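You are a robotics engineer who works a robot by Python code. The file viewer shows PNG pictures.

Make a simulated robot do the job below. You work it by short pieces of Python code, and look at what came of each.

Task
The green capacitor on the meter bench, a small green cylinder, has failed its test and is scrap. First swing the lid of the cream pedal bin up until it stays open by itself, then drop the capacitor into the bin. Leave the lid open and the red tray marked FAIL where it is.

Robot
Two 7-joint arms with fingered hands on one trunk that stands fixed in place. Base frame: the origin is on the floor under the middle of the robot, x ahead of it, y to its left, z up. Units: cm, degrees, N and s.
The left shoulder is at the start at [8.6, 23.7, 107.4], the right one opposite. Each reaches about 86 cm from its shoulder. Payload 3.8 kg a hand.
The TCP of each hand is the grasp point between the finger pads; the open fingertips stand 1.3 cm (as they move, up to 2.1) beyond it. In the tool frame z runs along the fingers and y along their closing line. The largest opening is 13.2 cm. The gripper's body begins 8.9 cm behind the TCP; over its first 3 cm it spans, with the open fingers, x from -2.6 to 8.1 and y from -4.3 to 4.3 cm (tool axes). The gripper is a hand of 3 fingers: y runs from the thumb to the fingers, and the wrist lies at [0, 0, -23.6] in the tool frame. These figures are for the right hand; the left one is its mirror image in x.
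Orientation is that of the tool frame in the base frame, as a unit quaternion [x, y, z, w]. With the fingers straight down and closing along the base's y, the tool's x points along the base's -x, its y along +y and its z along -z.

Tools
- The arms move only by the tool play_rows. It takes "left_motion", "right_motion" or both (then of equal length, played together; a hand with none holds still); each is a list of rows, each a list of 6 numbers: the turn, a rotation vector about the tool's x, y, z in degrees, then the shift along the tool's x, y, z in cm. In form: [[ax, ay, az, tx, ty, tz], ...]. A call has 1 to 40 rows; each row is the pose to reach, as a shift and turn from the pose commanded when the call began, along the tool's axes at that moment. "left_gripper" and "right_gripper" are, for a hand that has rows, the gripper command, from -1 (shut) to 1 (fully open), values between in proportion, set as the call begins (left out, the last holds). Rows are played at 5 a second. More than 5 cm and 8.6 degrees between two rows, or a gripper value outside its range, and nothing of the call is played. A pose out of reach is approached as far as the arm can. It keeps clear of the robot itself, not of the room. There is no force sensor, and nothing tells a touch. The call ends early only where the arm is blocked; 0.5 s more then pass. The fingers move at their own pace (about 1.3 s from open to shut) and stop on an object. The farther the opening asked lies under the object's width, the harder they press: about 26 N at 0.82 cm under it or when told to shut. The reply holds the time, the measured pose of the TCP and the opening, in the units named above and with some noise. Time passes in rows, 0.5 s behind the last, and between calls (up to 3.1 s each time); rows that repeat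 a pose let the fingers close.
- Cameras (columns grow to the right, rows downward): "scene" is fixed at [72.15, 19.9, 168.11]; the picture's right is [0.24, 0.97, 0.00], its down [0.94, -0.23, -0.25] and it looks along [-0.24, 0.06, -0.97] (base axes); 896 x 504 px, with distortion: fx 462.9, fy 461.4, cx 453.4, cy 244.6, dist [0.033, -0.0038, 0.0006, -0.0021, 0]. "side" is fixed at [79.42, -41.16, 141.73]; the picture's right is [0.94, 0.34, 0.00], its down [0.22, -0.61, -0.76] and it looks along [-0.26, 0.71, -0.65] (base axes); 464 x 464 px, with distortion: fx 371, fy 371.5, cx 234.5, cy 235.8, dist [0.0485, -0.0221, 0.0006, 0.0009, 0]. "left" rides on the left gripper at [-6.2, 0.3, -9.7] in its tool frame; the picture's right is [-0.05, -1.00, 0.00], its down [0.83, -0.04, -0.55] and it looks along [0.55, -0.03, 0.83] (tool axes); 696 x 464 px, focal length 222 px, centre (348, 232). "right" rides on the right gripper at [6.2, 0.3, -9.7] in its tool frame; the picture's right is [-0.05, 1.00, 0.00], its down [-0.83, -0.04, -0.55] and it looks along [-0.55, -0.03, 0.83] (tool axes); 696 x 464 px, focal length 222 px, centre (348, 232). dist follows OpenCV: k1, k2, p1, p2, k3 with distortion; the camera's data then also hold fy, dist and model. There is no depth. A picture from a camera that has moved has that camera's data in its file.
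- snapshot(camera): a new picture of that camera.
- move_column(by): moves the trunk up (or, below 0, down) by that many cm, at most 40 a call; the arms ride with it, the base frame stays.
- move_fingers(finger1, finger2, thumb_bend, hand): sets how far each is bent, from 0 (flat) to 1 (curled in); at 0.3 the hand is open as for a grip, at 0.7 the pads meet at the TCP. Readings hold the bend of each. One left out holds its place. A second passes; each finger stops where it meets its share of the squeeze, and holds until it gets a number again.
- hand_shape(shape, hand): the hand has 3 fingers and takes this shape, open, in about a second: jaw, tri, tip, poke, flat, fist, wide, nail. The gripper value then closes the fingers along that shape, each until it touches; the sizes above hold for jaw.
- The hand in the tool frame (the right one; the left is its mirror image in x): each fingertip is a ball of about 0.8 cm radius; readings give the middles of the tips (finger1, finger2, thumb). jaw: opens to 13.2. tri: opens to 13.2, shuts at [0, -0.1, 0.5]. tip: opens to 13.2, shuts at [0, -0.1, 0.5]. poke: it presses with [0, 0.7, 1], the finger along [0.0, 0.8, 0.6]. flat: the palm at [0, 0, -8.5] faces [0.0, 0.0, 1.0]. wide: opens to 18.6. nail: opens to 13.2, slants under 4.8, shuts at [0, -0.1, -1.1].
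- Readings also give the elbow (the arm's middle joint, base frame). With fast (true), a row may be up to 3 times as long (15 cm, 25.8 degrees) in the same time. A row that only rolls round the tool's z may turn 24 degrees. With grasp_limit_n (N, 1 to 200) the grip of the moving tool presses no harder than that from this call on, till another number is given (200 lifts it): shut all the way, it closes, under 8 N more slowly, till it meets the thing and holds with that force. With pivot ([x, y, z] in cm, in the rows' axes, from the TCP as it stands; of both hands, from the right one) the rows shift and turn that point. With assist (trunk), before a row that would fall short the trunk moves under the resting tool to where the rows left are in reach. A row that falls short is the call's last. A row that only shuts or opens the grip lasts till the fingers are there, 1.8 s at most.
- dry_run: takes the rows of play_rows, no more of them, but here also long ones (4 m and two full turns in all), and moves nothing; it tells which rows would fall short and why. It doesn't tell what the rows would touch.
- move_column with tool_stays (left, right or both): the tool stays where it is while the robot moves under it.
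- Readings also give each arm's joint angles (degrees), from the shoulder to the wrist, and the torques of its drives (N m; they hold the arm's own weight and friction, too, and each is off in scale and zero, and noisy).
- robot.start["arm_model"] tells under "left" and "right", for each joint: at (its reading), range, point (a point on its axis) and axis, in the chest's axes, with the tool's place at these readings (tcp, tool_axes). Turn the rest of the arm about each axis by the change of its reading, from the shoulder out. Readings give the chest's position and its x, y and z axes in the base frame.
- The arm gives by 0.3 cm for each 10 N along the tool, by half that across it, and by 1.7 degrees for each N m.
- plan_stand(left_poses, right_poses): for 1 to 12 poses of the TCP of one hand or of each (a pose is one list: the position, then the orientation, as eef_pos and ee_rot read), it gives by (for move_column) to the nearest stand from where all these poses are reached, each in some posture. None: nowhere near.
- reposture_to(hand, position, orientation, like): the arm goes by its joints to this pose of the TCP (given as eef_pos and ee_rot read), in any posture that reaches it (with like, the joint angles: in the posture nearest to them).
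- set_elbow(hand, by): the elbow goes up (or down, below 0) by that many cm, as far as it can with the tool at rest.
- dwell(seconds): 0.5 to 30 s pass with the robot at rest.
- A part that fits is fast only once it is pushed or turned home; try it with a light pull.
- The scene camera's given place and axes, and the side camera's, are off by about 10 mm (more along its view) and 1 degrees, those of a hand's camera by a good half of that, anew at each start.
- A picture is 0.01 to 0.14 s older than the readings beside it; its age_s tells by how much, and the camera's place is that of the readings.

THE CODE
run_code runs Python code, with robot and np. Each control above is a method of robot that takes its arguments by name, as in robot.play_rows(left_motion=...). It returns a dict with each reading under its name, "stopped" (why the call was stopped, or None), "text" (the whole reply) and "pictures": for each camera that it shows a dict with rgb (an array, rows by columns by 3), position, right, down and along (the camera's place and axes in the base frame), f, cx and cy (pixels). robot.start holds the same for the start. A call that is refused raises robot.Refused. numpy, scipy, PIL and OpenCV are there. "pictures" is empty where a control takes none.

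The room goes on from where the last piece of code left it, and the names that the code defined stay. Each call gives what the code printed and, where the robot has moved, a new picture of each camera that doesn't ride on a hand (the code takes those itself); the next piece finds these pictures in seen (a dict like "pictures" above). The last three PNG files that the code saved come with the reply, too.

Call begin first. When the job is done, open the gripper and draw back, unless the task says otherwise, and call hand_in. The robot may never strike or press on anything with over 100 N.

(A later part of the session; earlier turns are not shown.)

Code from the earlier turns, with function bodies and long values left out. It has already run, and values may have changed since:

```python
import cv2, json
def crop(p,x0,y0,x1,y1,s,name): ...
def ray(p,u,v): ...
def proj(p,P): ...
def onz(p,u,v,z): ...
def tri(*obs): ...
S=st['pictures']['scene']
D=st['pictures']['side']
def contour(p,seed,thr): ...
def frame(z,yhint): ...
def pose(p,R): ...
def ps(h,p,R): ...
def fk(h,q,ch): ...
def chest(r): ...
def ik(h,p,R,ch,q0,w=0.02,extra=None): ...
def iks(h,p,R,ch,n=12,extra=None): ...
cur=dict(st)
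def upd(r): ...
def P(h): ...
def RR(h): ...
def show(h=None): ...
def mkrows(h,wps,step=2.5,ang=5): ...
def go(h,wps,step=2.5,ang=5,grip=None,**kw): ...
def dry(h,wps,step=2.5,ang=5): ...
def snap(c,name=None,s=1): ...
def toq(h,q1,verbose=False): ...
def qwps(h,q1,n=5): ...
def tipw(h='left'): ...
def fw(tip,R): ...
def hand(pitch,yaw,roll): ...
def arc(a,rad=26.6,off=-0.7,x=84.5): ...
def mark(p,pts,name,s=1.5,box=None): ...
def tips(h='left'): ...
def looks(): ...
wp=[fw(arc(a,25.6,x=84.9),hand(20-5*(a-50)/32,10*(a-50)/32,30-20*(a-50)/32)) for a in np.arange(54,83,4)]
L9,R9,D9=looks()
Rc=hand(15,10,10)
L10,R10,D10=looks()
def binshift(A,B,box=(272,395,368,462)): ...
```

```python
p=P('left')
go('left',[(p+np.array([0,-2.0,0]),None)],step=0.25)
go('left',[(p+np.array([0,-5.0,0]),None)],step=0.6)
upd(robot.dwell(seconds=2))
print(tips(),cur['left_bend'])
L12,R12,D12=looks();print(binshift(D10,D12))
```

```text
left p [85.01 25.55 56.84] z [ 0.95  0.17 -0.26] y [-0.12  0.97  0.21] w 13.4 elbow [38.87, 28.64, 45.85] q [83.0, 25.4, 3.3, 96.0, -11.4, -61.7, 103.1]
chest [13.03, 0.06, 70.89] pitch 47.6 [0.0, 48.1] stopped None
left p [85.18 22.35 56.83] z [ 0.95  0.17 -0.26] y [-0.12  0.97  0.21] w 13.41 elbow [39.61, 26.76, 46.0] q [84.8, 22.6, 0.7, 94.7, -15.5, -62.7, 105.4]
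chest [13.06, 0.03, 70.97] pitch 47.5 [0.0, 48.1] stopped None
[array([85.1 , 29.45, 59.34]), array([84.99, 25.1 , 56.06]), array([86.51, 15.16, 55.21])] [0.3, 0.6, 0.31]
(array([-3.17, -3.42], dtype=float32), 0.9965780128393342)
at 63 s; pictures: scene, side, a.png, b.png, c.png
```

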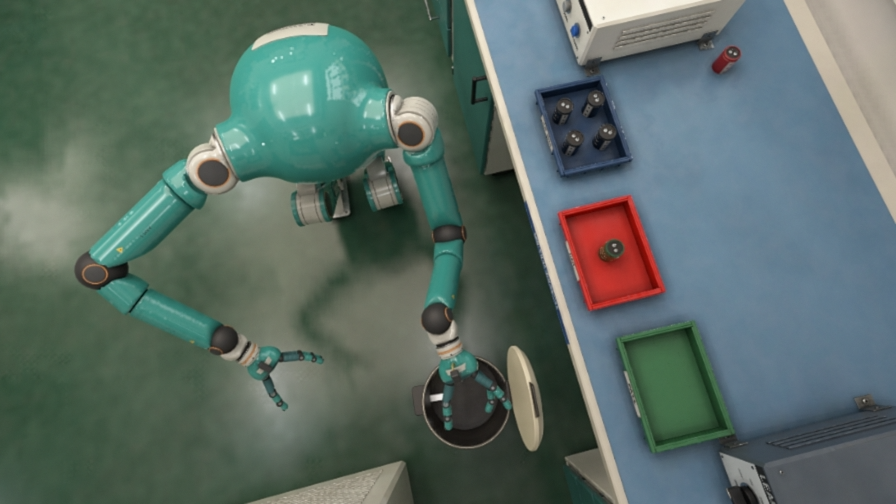

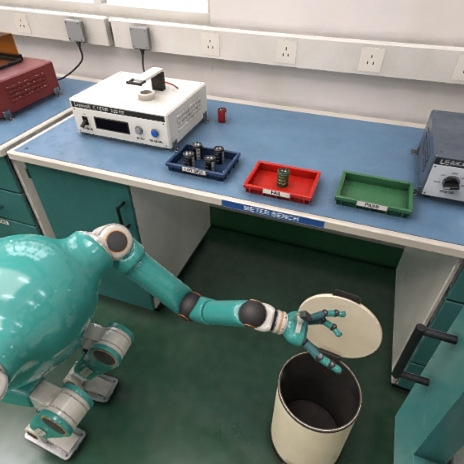

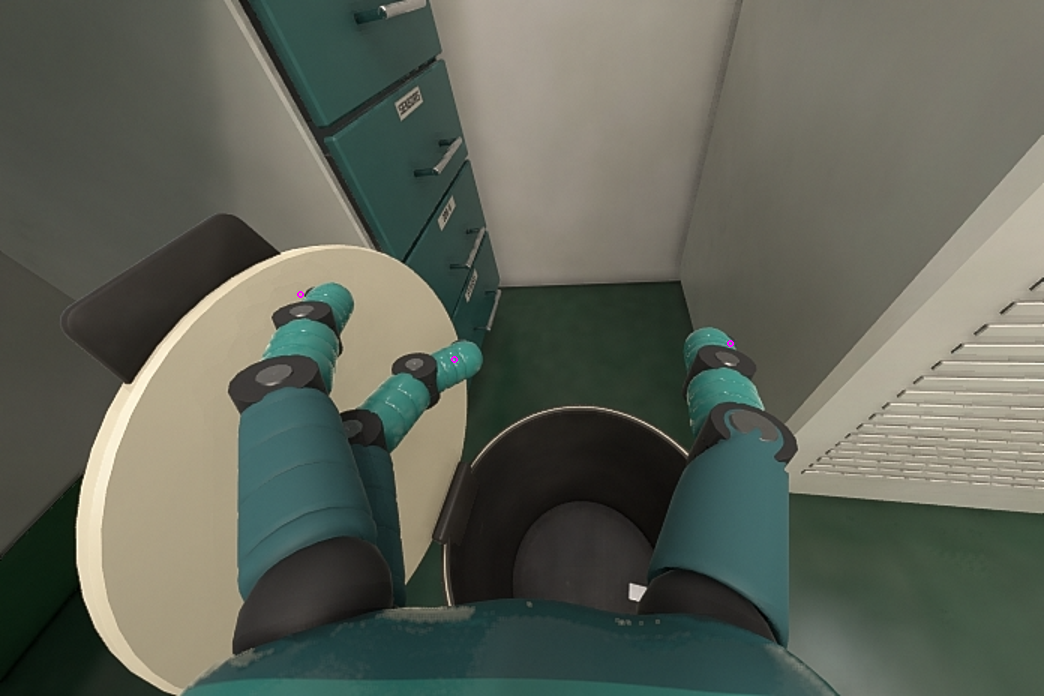

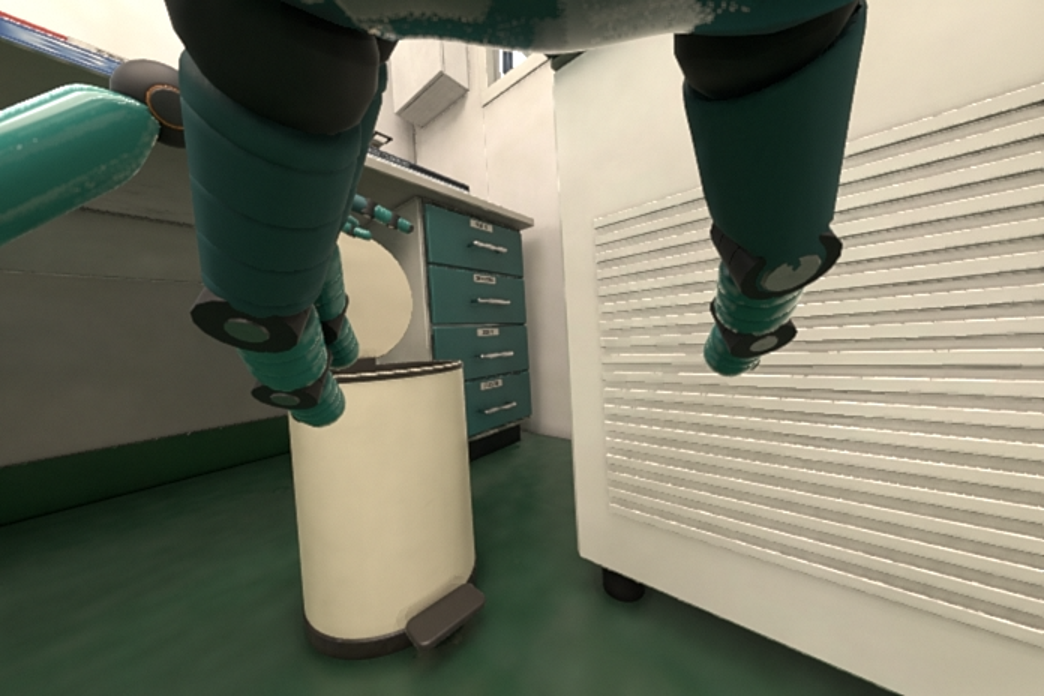

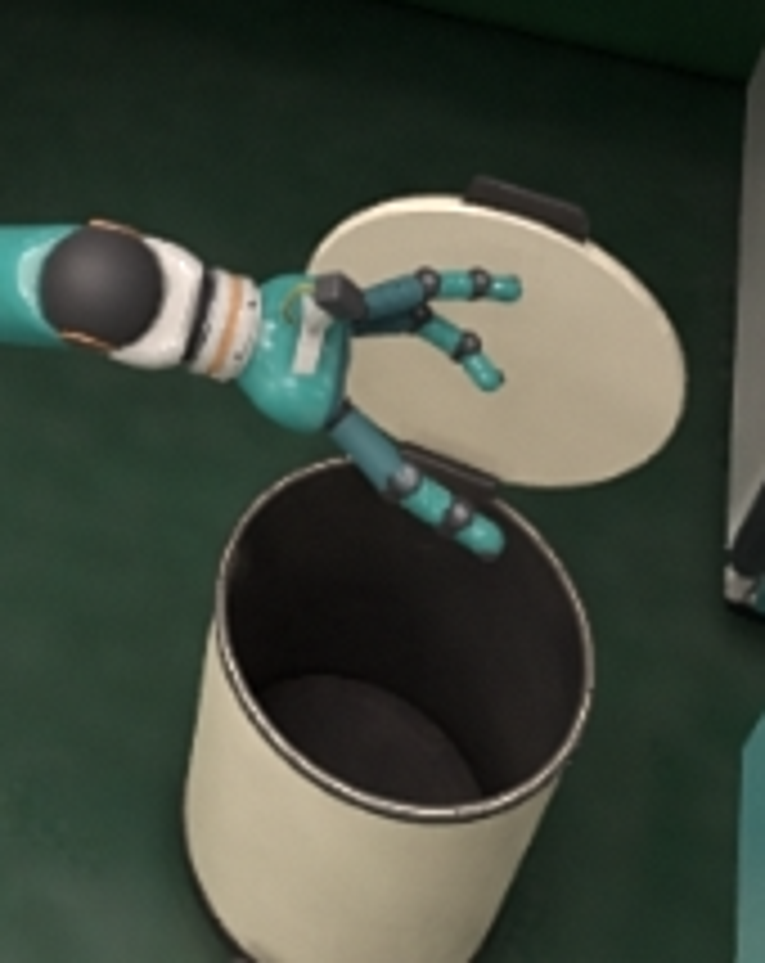

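```python
go('left',[((80,12,58),None),((72,10,60),hand(15,-5,10))],step=2)
r=upd(robot.hand_shape(shape='jaw',hand='left'));print(cur['left_bend'],cur['left_width'])
go('right',[((55,-28,55),None)],step=3)
r=upd(robot.move_column(by=20));show()
if cur['left_elbow'][1]<30:
    r=upd(robot.move_column(by=17));show()
```

```text
left p [72.04 10.11 60.23] z [ 0.96 -0.08 -0.26] y [0.12 0.98 0.14] w 13.41 elbow [35.32, 22.92, 42.1] q [77.5, 13.9, -7.2, 123.5, -12.1, -79.3, 99.8]
chest [13.06, 0.03, 71.01] pitch 47.6 [0.0, 48.1] stopped None
[0.3, 0.3, 0.3] 13.16
right p [ 55.14 -27.64  54.86] z [ 0.6   0.55 -0.58] y [-0.67  0.74  0.01] w 13.18 elbow [16.14, -54.83, 77.81] q [129.2, 128.0, -96.7, 135.8, 109.5, -18.3, -109.9]
chest [13.17, -0.01, 70.87] pitch 47.5 [0.0, 48.1] stopped None
left p [72.17  9.98 79.98] z [ 0.96 -0.08 -0.26] y [0.12 0.98 0.14] w 13.16 elbow [28.27, 11.19, 65.2] q [75.0, -11.5, 13.3, 111.6, -15.9, -66.1, 73.3]
right p [ 54.98 -27.89  75.  ] z [ 0.6   0.55 -0.58] y [-0.67  0.74  0.01] w 13.18 elbow [16.34, -54.26, 98.88] q [103.8, 116.2, -80.6, 125.7, 120.4, -15.7, -116.9]
chest [7.51, 0.05, 90.67] pitch 38.2 [-20.0, 28.1] stopped None
left p [72.   10.04 96.88] z [ 0.96 -0.08 -0.26] y [0.12 0.98 0.14] w 13.16 elbow [26.32, 7.76, 84.42] q [71.6, -20.0, 23.3, 104.4, -16.7, -60.7, 64.8]
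right p [ 54.98 -28.01  91.87] z [ 0.6   0.55 -0.58] y [-0.67  0.74  0.01] w 13.18 elbow [15.64, -54.63, 114.09] q [69.1, 107.5, -52.3, 118.8, 120.1, -19.4, -114.7]
chest [4.38, 0.01, 106.69] pitch 27.5 [-37.0, 11.1] stopped None
at 74 s; pictures: scene, side
```

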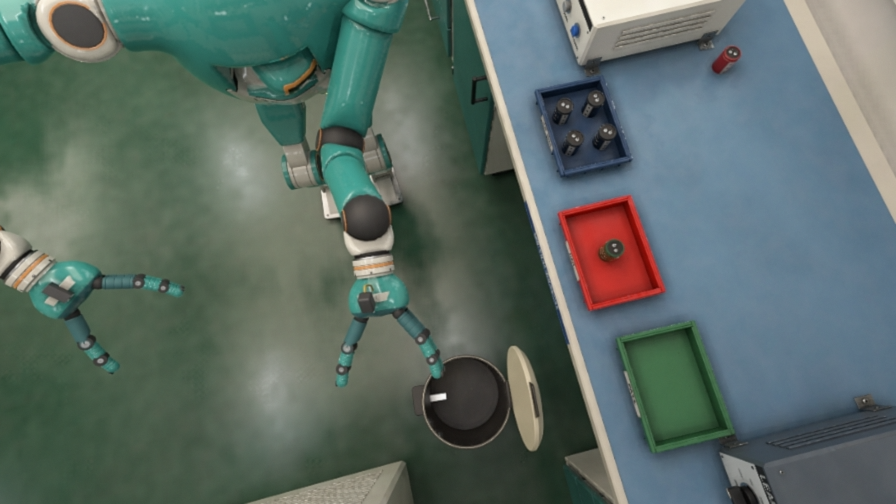

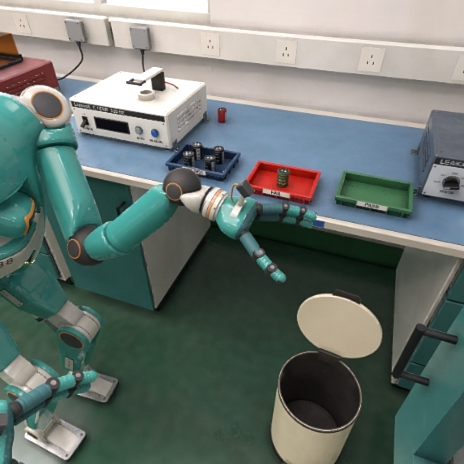

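```python
def hand2(pitch,yaw):
    p,y=np.radians([pitch,yaw])
    return frame((np.cos(p)*np.cos(y),np.cos(p)*np.sin(y),-np.sin(p)),(-np.sin(y),np.cos(y),0))
r=upd(robot.move_column(by=4));show('left')
Rp=hand2(68,25)
q=np.array(cur['left_joint angles'])
for p,R in [((68,22,100),hand2(35,10)),((62,38,100),hand2(55,20)),((56,52,97),Rp),((59.7,54,83.5),Rp)]:
    q,e=ik('left',np.array(p,float),R,chest(cur),q);print(p,q.round(),round(e,2),fk('left',q,chest(cur))[2][[3,5]].round(1).tolist())
dry('left',[((68,22,100),hand2(35,10)),((62,38,100),hand2(55,20)),((56,52,97),Rp),((59.7,54,83.5),Rp)])
go('left',[((68,22,100),hand2(35,10)),((62,38,100),hand2(55,20))])
C1=snap('left','a.png',1.5)
```

```text
left p [ 72.18   9.97 100.87] z [ 0.96 -0.09 -0.26] y [0.12 0.98 0.14] w 13.16 elbow [25.36, 6.94, 90.14] q [69.5, -23.3, 27.7, 101.2, -16.8, -57.6, 61.2]
chest [3.08, 0.07, 110.85] pitch 22.7 [-41.0, 7.1] stopped None
(68, 22, 100) [ 80. -18.  38. 106. -34. -84.  73.] 0.0 [[29.6, 8.1, 93.3], [48.9, 18.6, 113.6]]
(62, 38, 100) [  88.    2.   49.  102.  -38. -109.   65.] 0.0 [[36.3, 17.4, 97.6], [49.3, 33.4, 119.4]]
(56, 52, 97) [  91.   18.   65.   90.  -45. -113.   52.] 0.0 [[38.3, 26.2, 101.2], [48.0, 48.3, 118.9]]
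(59.7, 54, 83.5) [ 82.  15.  72.  78. -37. -94.  57.] 0.0 [[36.0, 26.7, 95.8], [51.7, 50.3, 105.4]]
every row is in reach
left fingertips at the last pose, as now bent (base frame): [[57.6, 61.3, 83.7], [55.6, 60.4, 82.7], [62.9, 47.2, 83.3]]
left p [ 62.    38.01 100.1 ] z [ 0.54  0.19 -0.82] y [-0.34  0.94 -0.  ] w 13.16 elbow [36.28, 17.1, 98.4] q [88.1, 1.0, 50.8, 102.1, -38.6, -108.7, 64.0]
chest [2.96, 0.02, 111.19] pitch 22.4 [-41.0, 7.1] stopped None
at 79 s; pictures: scene, side, a.png
```

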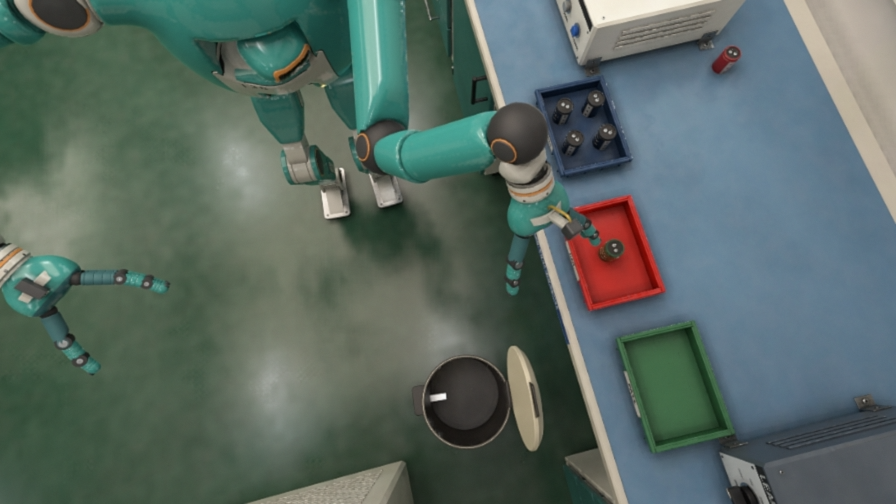

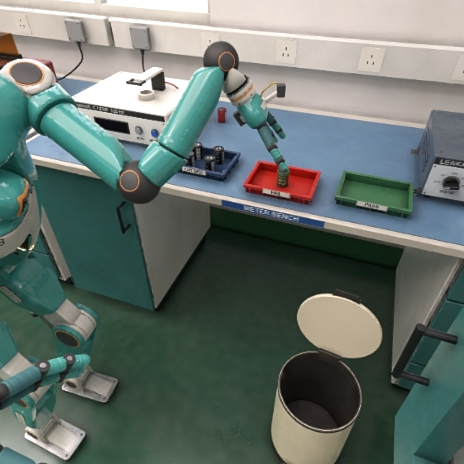

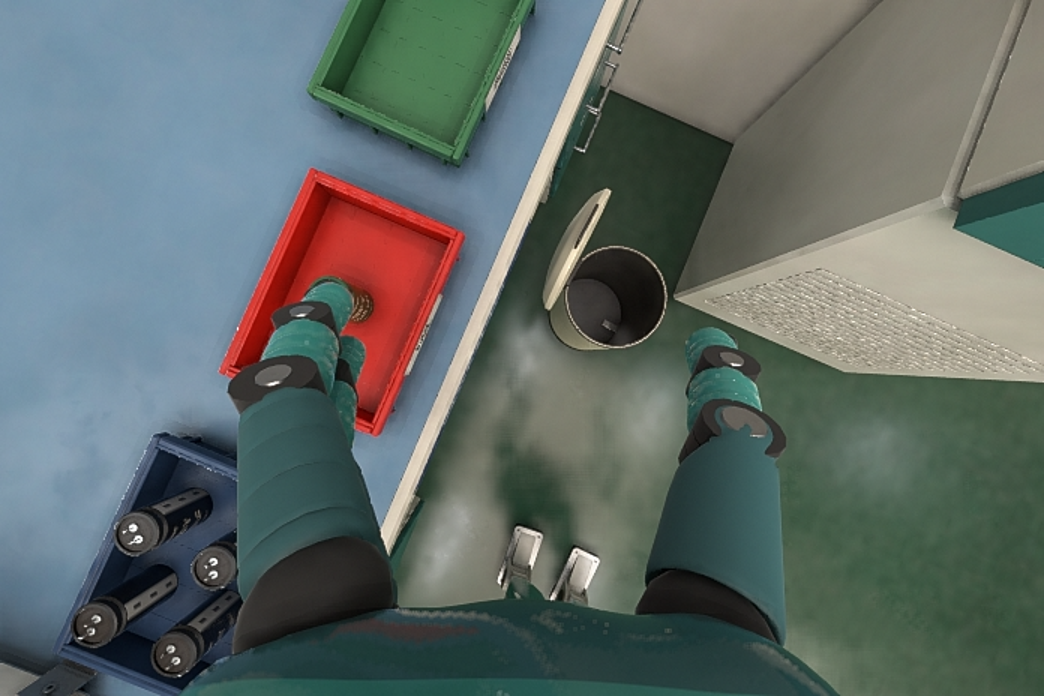

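```python
go('left',[((60,46,96),hand2(60,22))])
C2=snap('left','a.png',1.5)
go('left',[((56,52.3,94),Rp)])
C3=snap('left','b.png',1.5)
print(proj(C2,(59.7,54,85)),proj(C3,(59.7,54,85)))
```

```text
left p [59.73 45.96 95.96] z [ 0.46  0.19 -0.87] y [-0.37  0.93  0.  ] w 13.16 elbow [37.18, 19.95, 98.92] q [89.1, 6.8, 63.0, 97.3, -41.1, -105.6, 54.8]
chest [2.96, 0.0, 111.17] pitch 22.4 [-41.0, 7.1] stopped None
left p [56.14 52.66 94.13] z [ 0.34  0.16 -0.93] y [-0.42  0.91  0.  ] w 13.16 elbow [38.8, 23.79, 102.71] q [94.9, 14.1, 75.7, 90.6, -51.6, -103.2, 45.7]
chest [2.96, 0.03, 111.17] pitch 22.4 [-41.0, 7.1] stopped None
[[270.14 189.2 ]] [[352.84 167.11]]
at 81 s; pictures: scene, side, a.png, b.png
```

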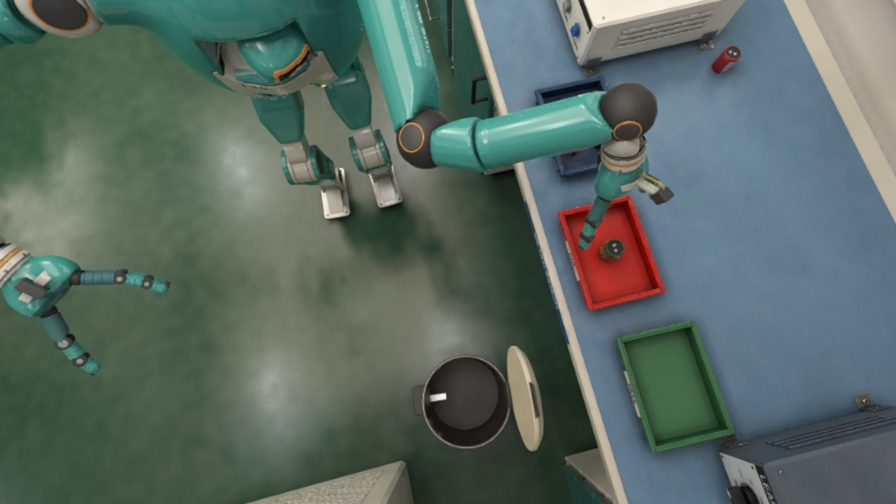

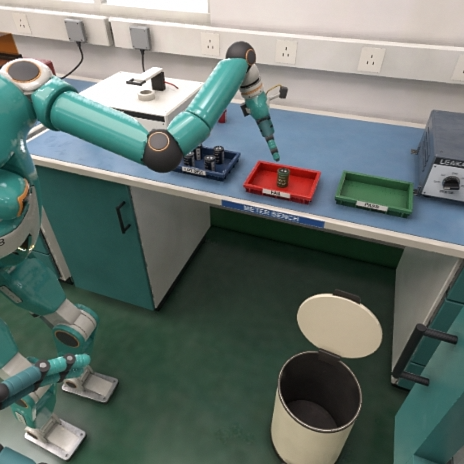

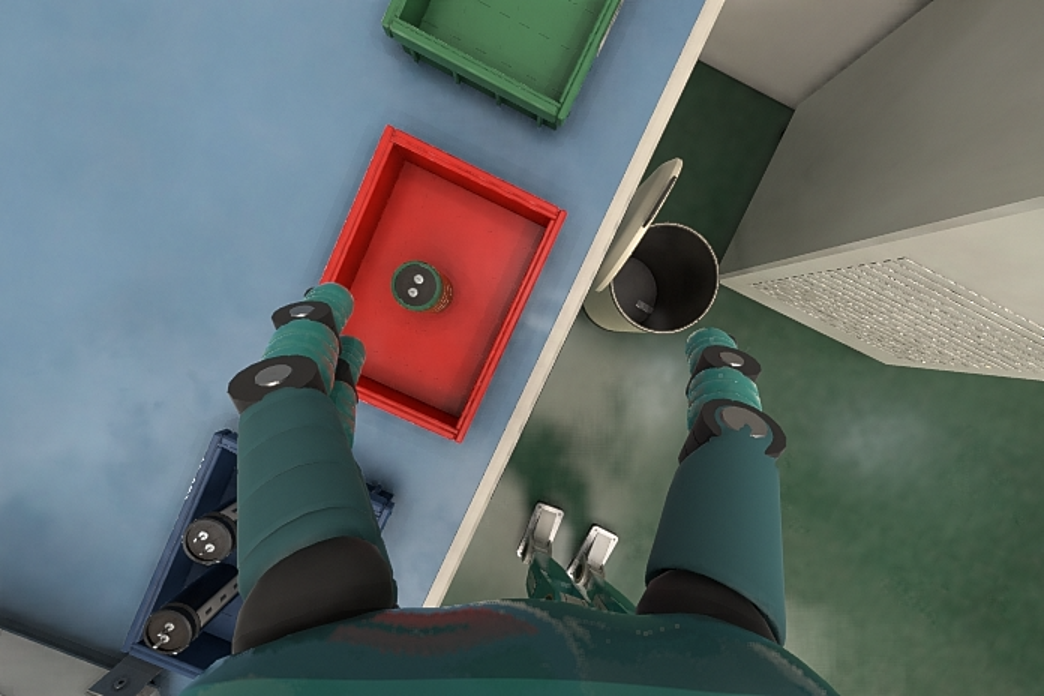

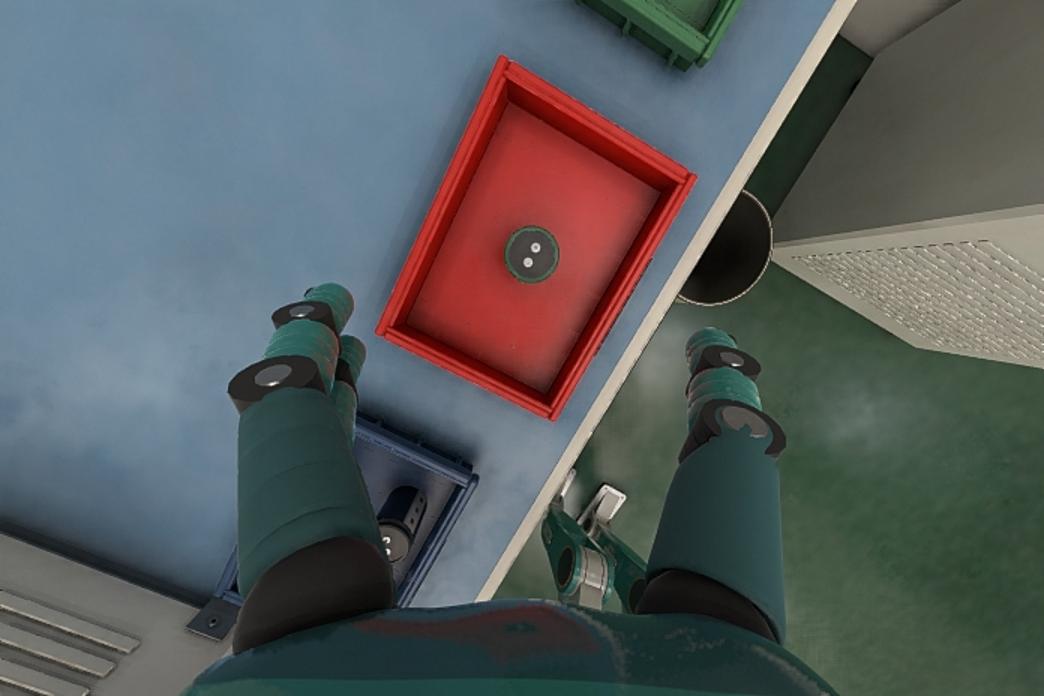

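```python
X,e=tri((C2,417/1.5-.33,285.5/1.5-.33),(C3,531.5/1.5-.33,254.5/1.5-.33));print('top',X,e)
print('dia',np.linalg.norm(onz(C3,504/1.5,254.5/1.5,X[2])-onz(C3,559/1.5,254.5/1.5,X[2])))
for a,b in [((389,125),(501,55)),((567,212),(697,176)),((461,442),(554,421))]:
    print('rim',tri((C2,a[0]/1.5,a[1]/1.5),(C3,b[0]/1.5,b[1]/1.5)))
print('floor',tri((C2,405/1.5,159/1.5),(C3,509/1.5,101/1.5)),tri((C2,545/1.5,225/1.5),(C3,660/1.5,192/1.5)))
crop(seen['side'],250,150,320,210,12,'a.png')
```

```text
top [59.82 53.84 83.13] [0.09, 0.09]
dia 3.5557223486723726
rim (array([70.17, 61.45, 80.34]), [0.06, 0.06])
rim (array([69.87, 46.18, 80.89]), [0.07, 0.07])
rim (array([49.71, 46.29, 80.98]), [0.1, 0.1])
floor (array([68.89, 60.24, 78.41]), [0.12, 0.12]) (array([68.81, 47.37, 78.68]), [0.18, 0.18])
at 81 s; pictures: a.png
```

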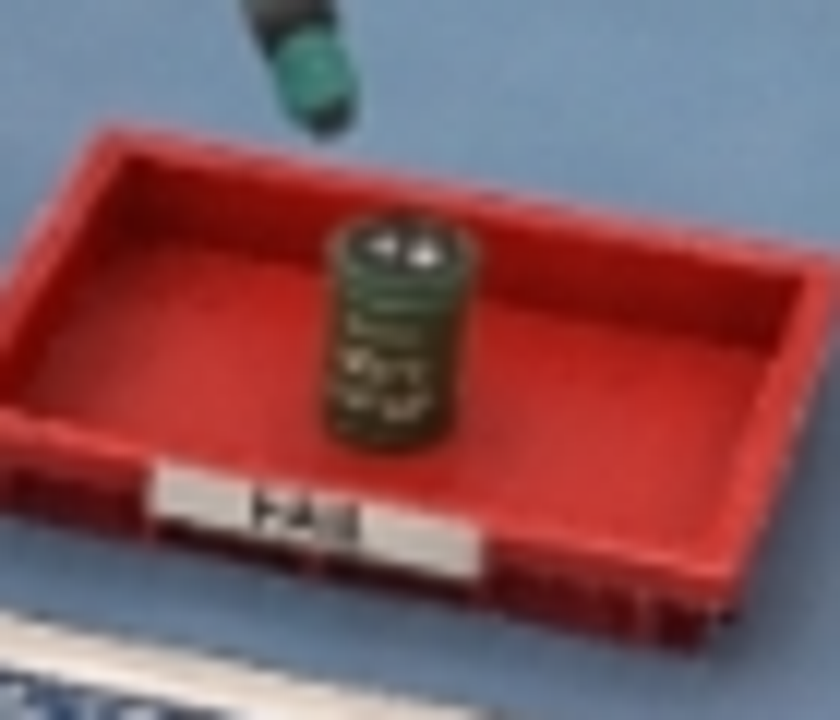

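```python
Rp=hand2(75,25)
G=np.array([59.8,53.85,81.8])
go('left',[(G-Rp[:,2]*6,Rp)],step=1.5,grip=0.05)
upd(robot.dwell(seconds=.5))
C4=snap('left');mark(C4,tips()+[np.array([59.8,53.85,83.3])],'a.png')
print(cur['left_fingertips'],cur['left_width'])
crop(snap('side'),240,120,330,210,9,'b.png')
```

```text
left p [58.41 52.92 87.6 ] z [ 0.24  0.11 -0.97] y [-0.42  0.91  0.  ] w 7.22 elbow [38.33, 25.77, 101.38] q [91.9, 17.0, 78.3, 75.9, -51.5, -98.4, 52.9]
chest [2.97, 0.01, 111.17] pitch 22.4 [-41.0, 7.1] stopped None
[[-1.1, 4.11, 0.5], [1.16, 4.15, 0.61], [0.0, -4.26, 0.4]] 6.74
at 83 s; pictures: scene, side, a.png, b.png
```

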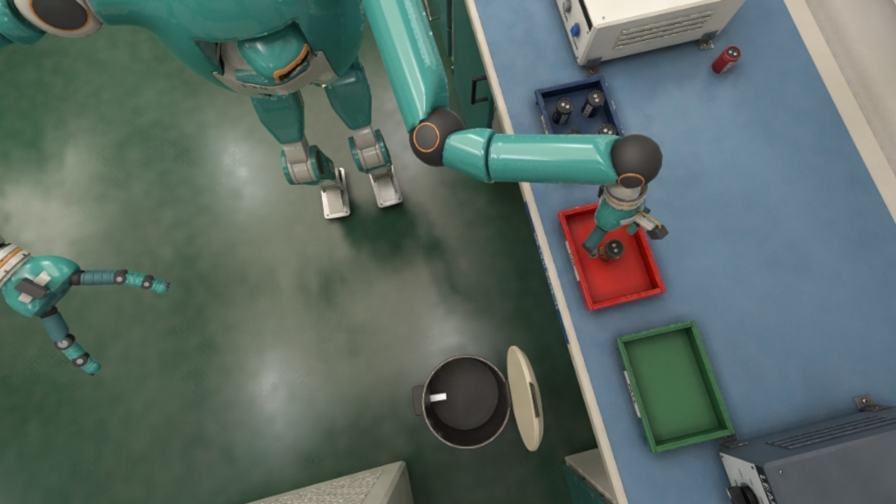

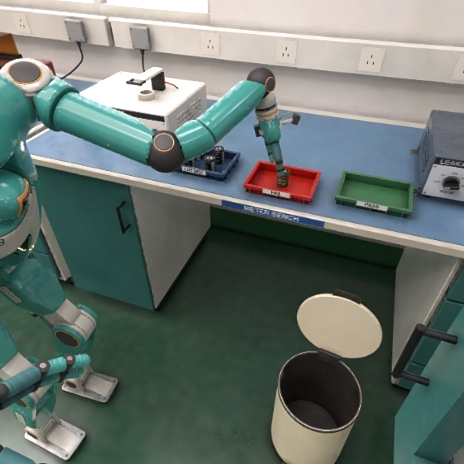

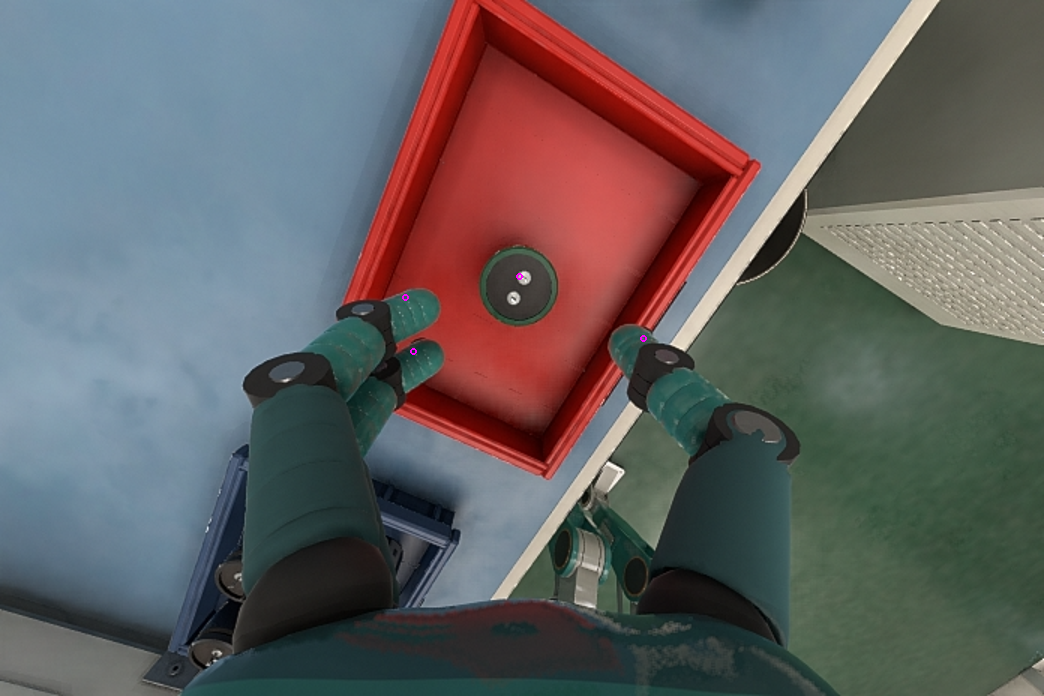

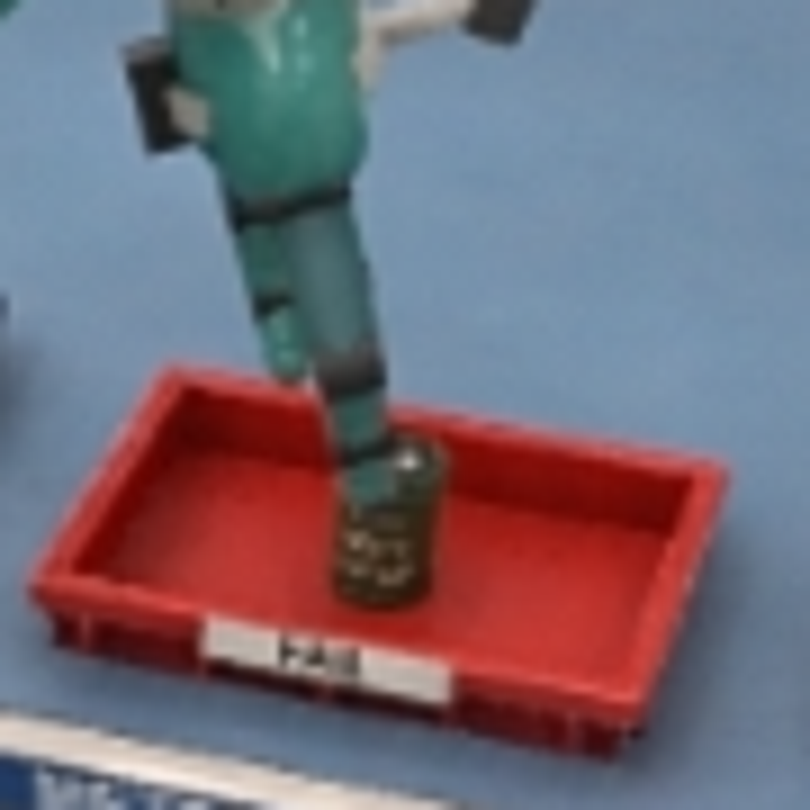

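```python
X,e=tri((C2,417/1.5-.33,285.5/1.5-.33),(C3,531.5/1.5-.33,254.5/1.5-.33),(C4,519/1.5-.33,287/1.5-.33));print('top',X,e, onz(C4,519/1.5-.33,287/1.5-.33,83.5))
G=np.array([59.55,53.75,81.9])
go('left',[(G,Rp)],step=1.0)
C5=snap('left');mark(C5,tips(),'a.png')
crop(snap('side'),240,120,330,210,9,'b.png')
print(tips())
```

```text
top [59.68 53.7  83.98] [0.25, 0.12, 0.23] [59.4  53.63 83.5 ]
left p [59.37 53.7  82.25] z [ 0.23  0.11 -0.97] y [-0.43  0.9  -0.  ] w 6.83 elbow [37.67, 27.04, 99.19] q [88.0, 17.9, 80.8, 69.0, -48.4, -91.7, 56.1]
chest [2.92, -0.02, 111.18] pitch 22.4 [-41.0, 7.1] stopped None
[array([58.71, 57.95, 82.1 ]), array([56.66, 56.99, 81.38]), array([61.28, 49.89, 81.87])]
at 84 s; pictures: scene, side, a.png, b.png
```

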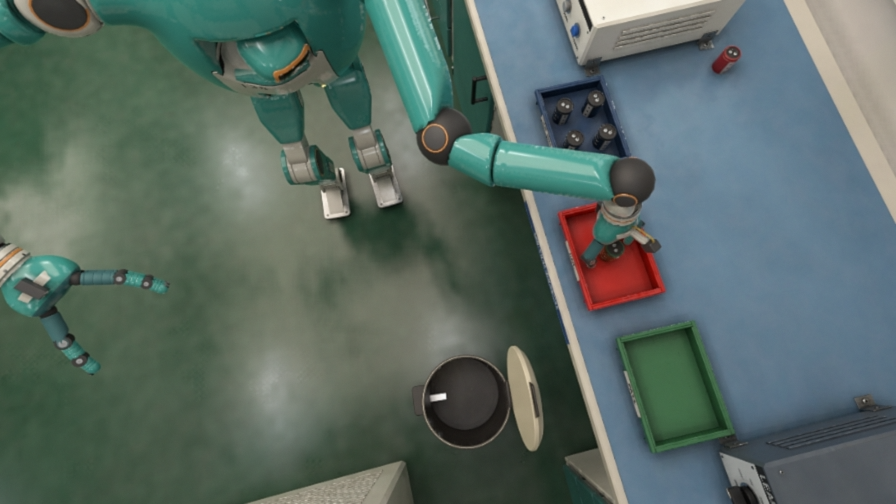

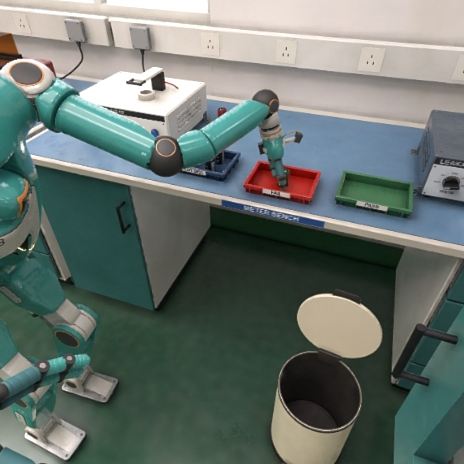

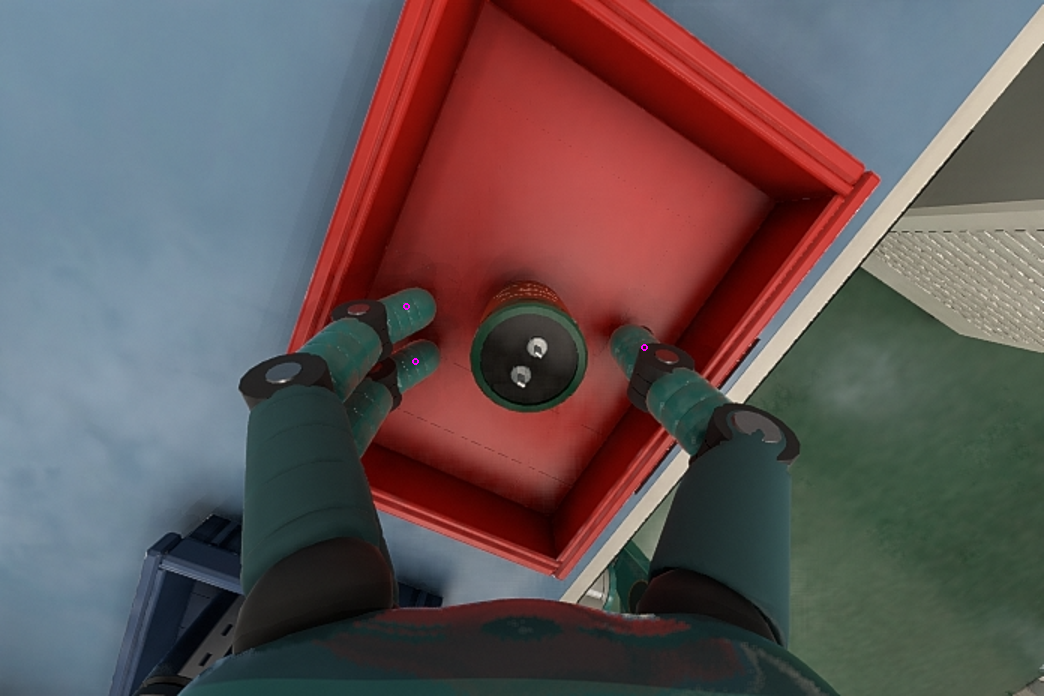

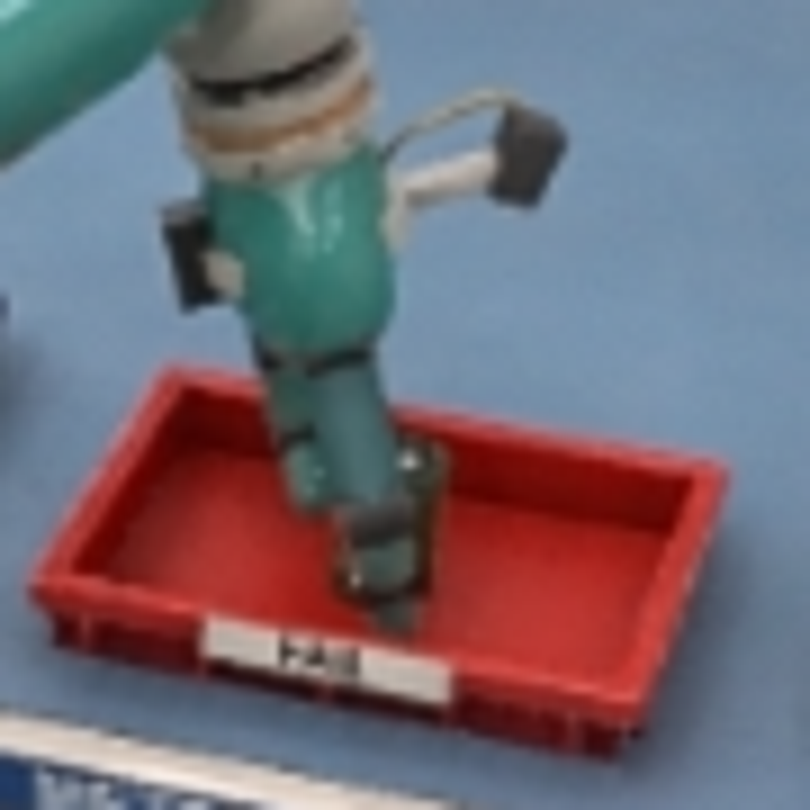

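```python
print(tri((C3,531.5/1.5-.33,254.5/1.5-.33),(C4,519/1.5-.33,287/1.5-.33),(C5,528.5/1.5-.33,357/1.5-.33)))
go('left',[(P('left')+np.array([0.1,0,-0.4]),None)],step=.5)
r=upd(robot.play_rows(left_motion=[[0]*6]*8,left_gripper=-1,grasp_limit_n=15));show('left');print(cur['left_fingertips'])
go('left',[(P('left')+np.array([0,0,5]),None)],step=.8)
C6=snap('left');mark(C6,tips(),'a.png')
crop(snap('side'),240,120,330,210,9,'b.png')
```

```text
(array([59.59, 53.77, 84.04]), [0.08, 0.16, 0.08])
left p [59.34 53.88 82.15] z [ 0.23  0.12 -0.97] y [-0.43  0.9   0.01] w 6.82 elbow [37.22, 26.8, 99.43] q [87.9, 17.8, 80.6, 68.7, -48.6, -91.2, 56.5]
chest [2.99, -0.07, 111.16] pitch 22.4 [-41.0, 7.1] stopped None
left p [59.54 53.92 82.05] z [ 0.23  0.12 -0.97] y [-0.43  0.9   0.01] w 3.25 elbow [37.39, 27.38, 99.16] q [87.8, 17.9, 80.6, 68.6, -48.4, -91.0, 56.4]
chest [3.01, -0.04, 111.15] pitch 22.4 [-41.0, 7.1] stopped None
[[-1.17, 2.64, 0.54], [1.18, 2.84, 0.34], [0.0, -1.93, 0.31]]
left p [59.5  54.06 86.56] z [ 0.23  0.11 -0.97] y [-0.43  0.9  -0.  ] w 3.01 elbow [37.9, 27.79, 101.64] q [91.3, 19.9, 78.4, 69.3, -50.4, -96.0, 56.1]
chest [2.95, 0.07, 111.22] pitch 22.5 [-41.0, 7.1] stopped None
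at 90 s; pictures: scene, side, a.png, b.png
```

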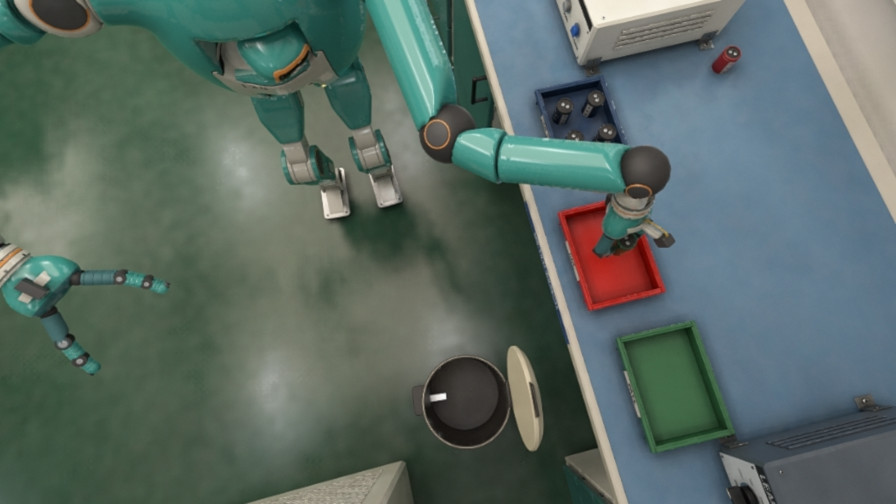

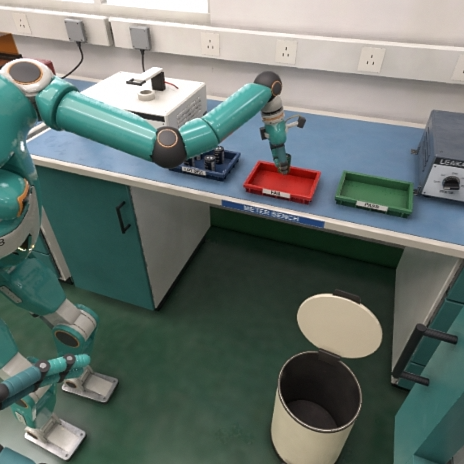

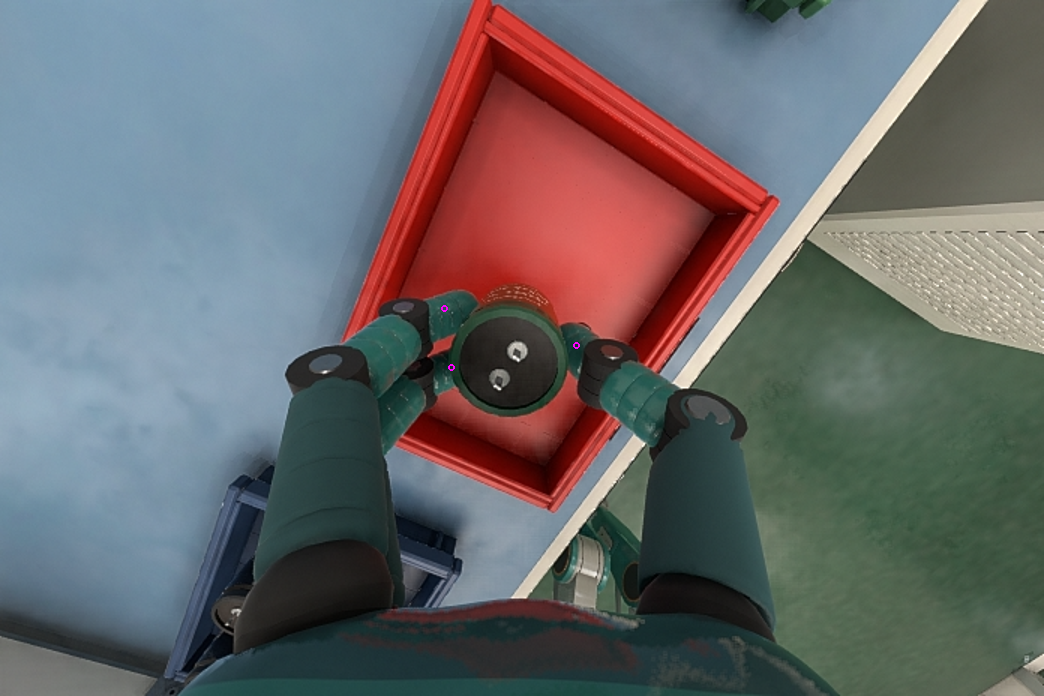

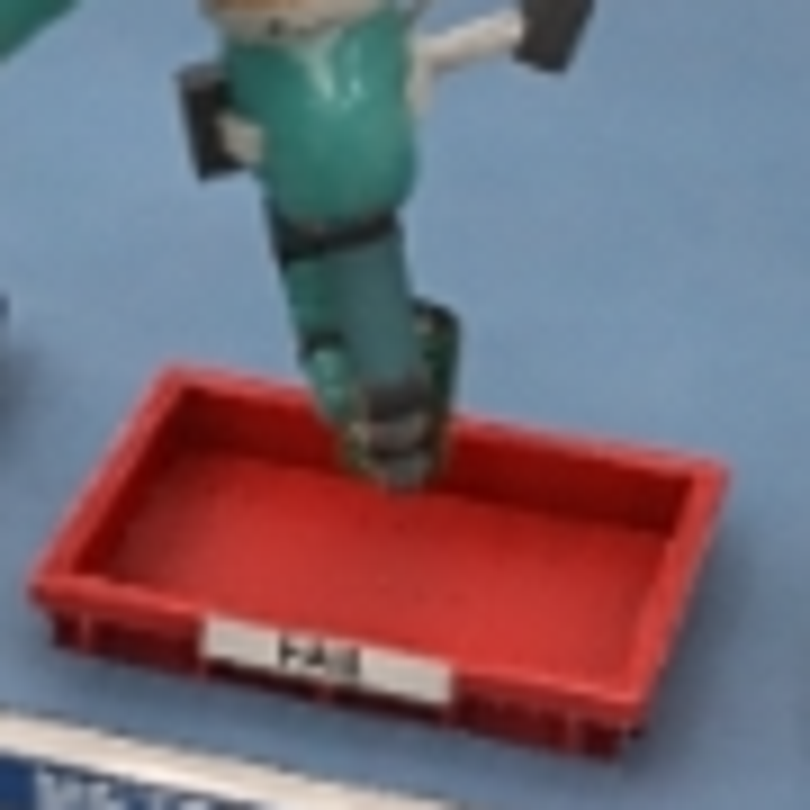

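```python
go('left',[((59.5,54,95),hand2(68,25)),((63,36,97),hand2(55,18)),((69,15,96),hand2(35,0))],step=1.8,ang=3)
C7=snap('left');mark(C7,tips(),'a.png');print(cur['left_fingertips'])
```

```text
left p [69.02 14.73 96.29] z [ 0.82 -0.   -0.57] y [0.01 1.   0.  ] w 3.01 elbow [27.87, 9.62, 90.44] q [70.9, -16.6, 25.9, 102.2, -23.4, -82.0, 77.4]
chest [2.96, 0.06, 111.2] pitch 22.5 [-41.0, 7.1] stopped None
[[-1.17, 2.53, 0.42], [1.17, 2.5, 0.3], [0.0, -2.04, 0.35]]
at 97 s; pictures: scene, side, a.png
```

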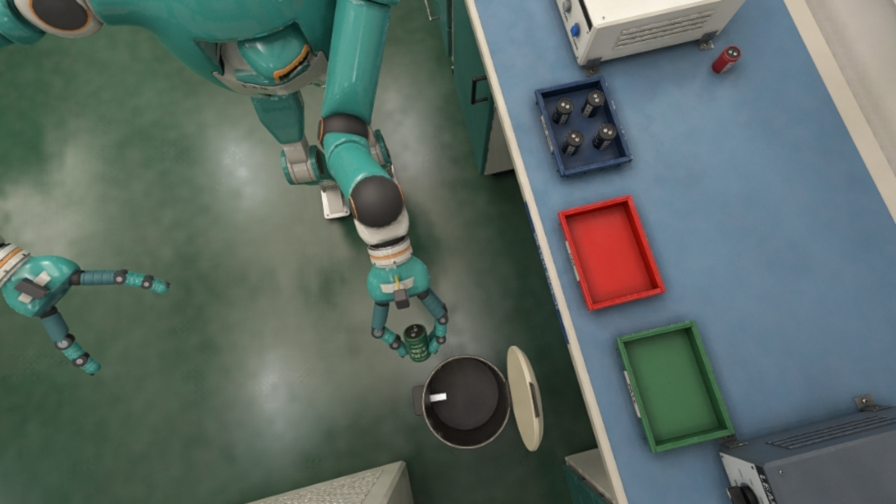

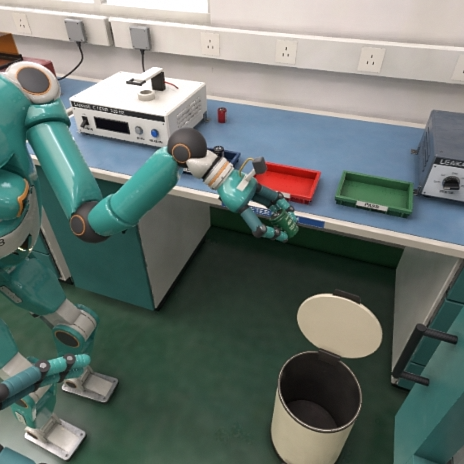

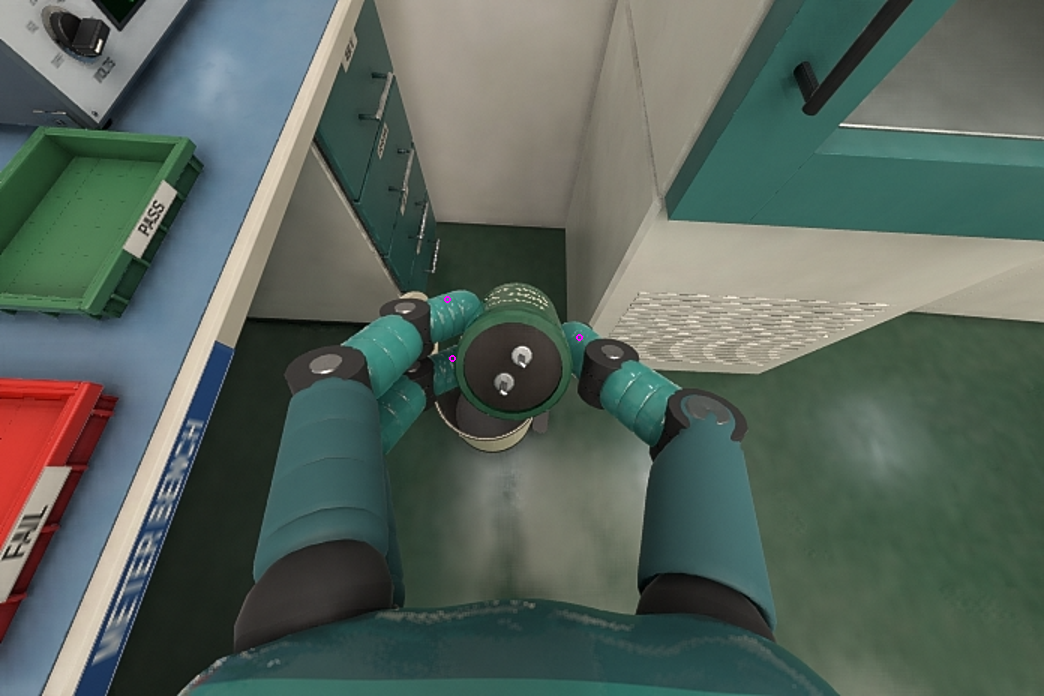

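```python
r=upd(robot.move_column(by=-20));show()
if cur['left_elbow'][1]<30 and not cur['stopped']:
    r=upd(robot.move_column(by=cur['trunk travel left (down, up)'][0]));show()
C8=snap('left')
ring=[np.array([83.7+12*np.cos(a),20+12*np.sin(a),33]) for a in np.radians(np.arange(0,360,15))]
mark(C8,ring,'a.png')
S8=snap('scene');mark(S8,ring,'b.png',5,(390,320,560,470))
```

```text
left p [69.07 14.81 76.09] z [ 0.82 -0.   -0.57] y [ 0.  1. -0.] w 3.01 elbow [29.13, 6.91, 69.71] q [83.3, -19.6, 28.9, 112.8, -26.7, -84.7, 70.9]
right p [ 54.98 -27.9   75.93] z [ 0.6   0.55 -0.58] y [-0.67  0.74  0.02] w 13.18 elbow [15.42, -55.5, 83.72] q [26.3, 81.0, 19.6, 121.9, 91.0, -48.2, -98.1]
chest [7.27, -0.03, 91.73] pitch 37.6 [-21.0, 27.1] stopped None
left p [69.15 14.69 54.99] z [ 0.82 -0.   -0.57] y [0. 1. 0.] w 3.01 elbow [31.11, 3.97, 47.53] q [88.0, -23.7, 26.6, 125.5, -29.9, -88.8, 65.6]
right p [ 55.13 -28.04  54.96] z [ 0.6   0.55 -0.58] y [-0.67  0.75  0.01] w 13.18 elbow [16.41, -55.5, 59.34] q [21.3, 72.8, 38.3, 132.0, 88.2, -55.4, -96.7]
chest [12.99, 0.14, 71.17] pitch 47.6 [0.0, 48.1] stopped None
at 103 s; pictures: scene, side, a.png, b.png
```

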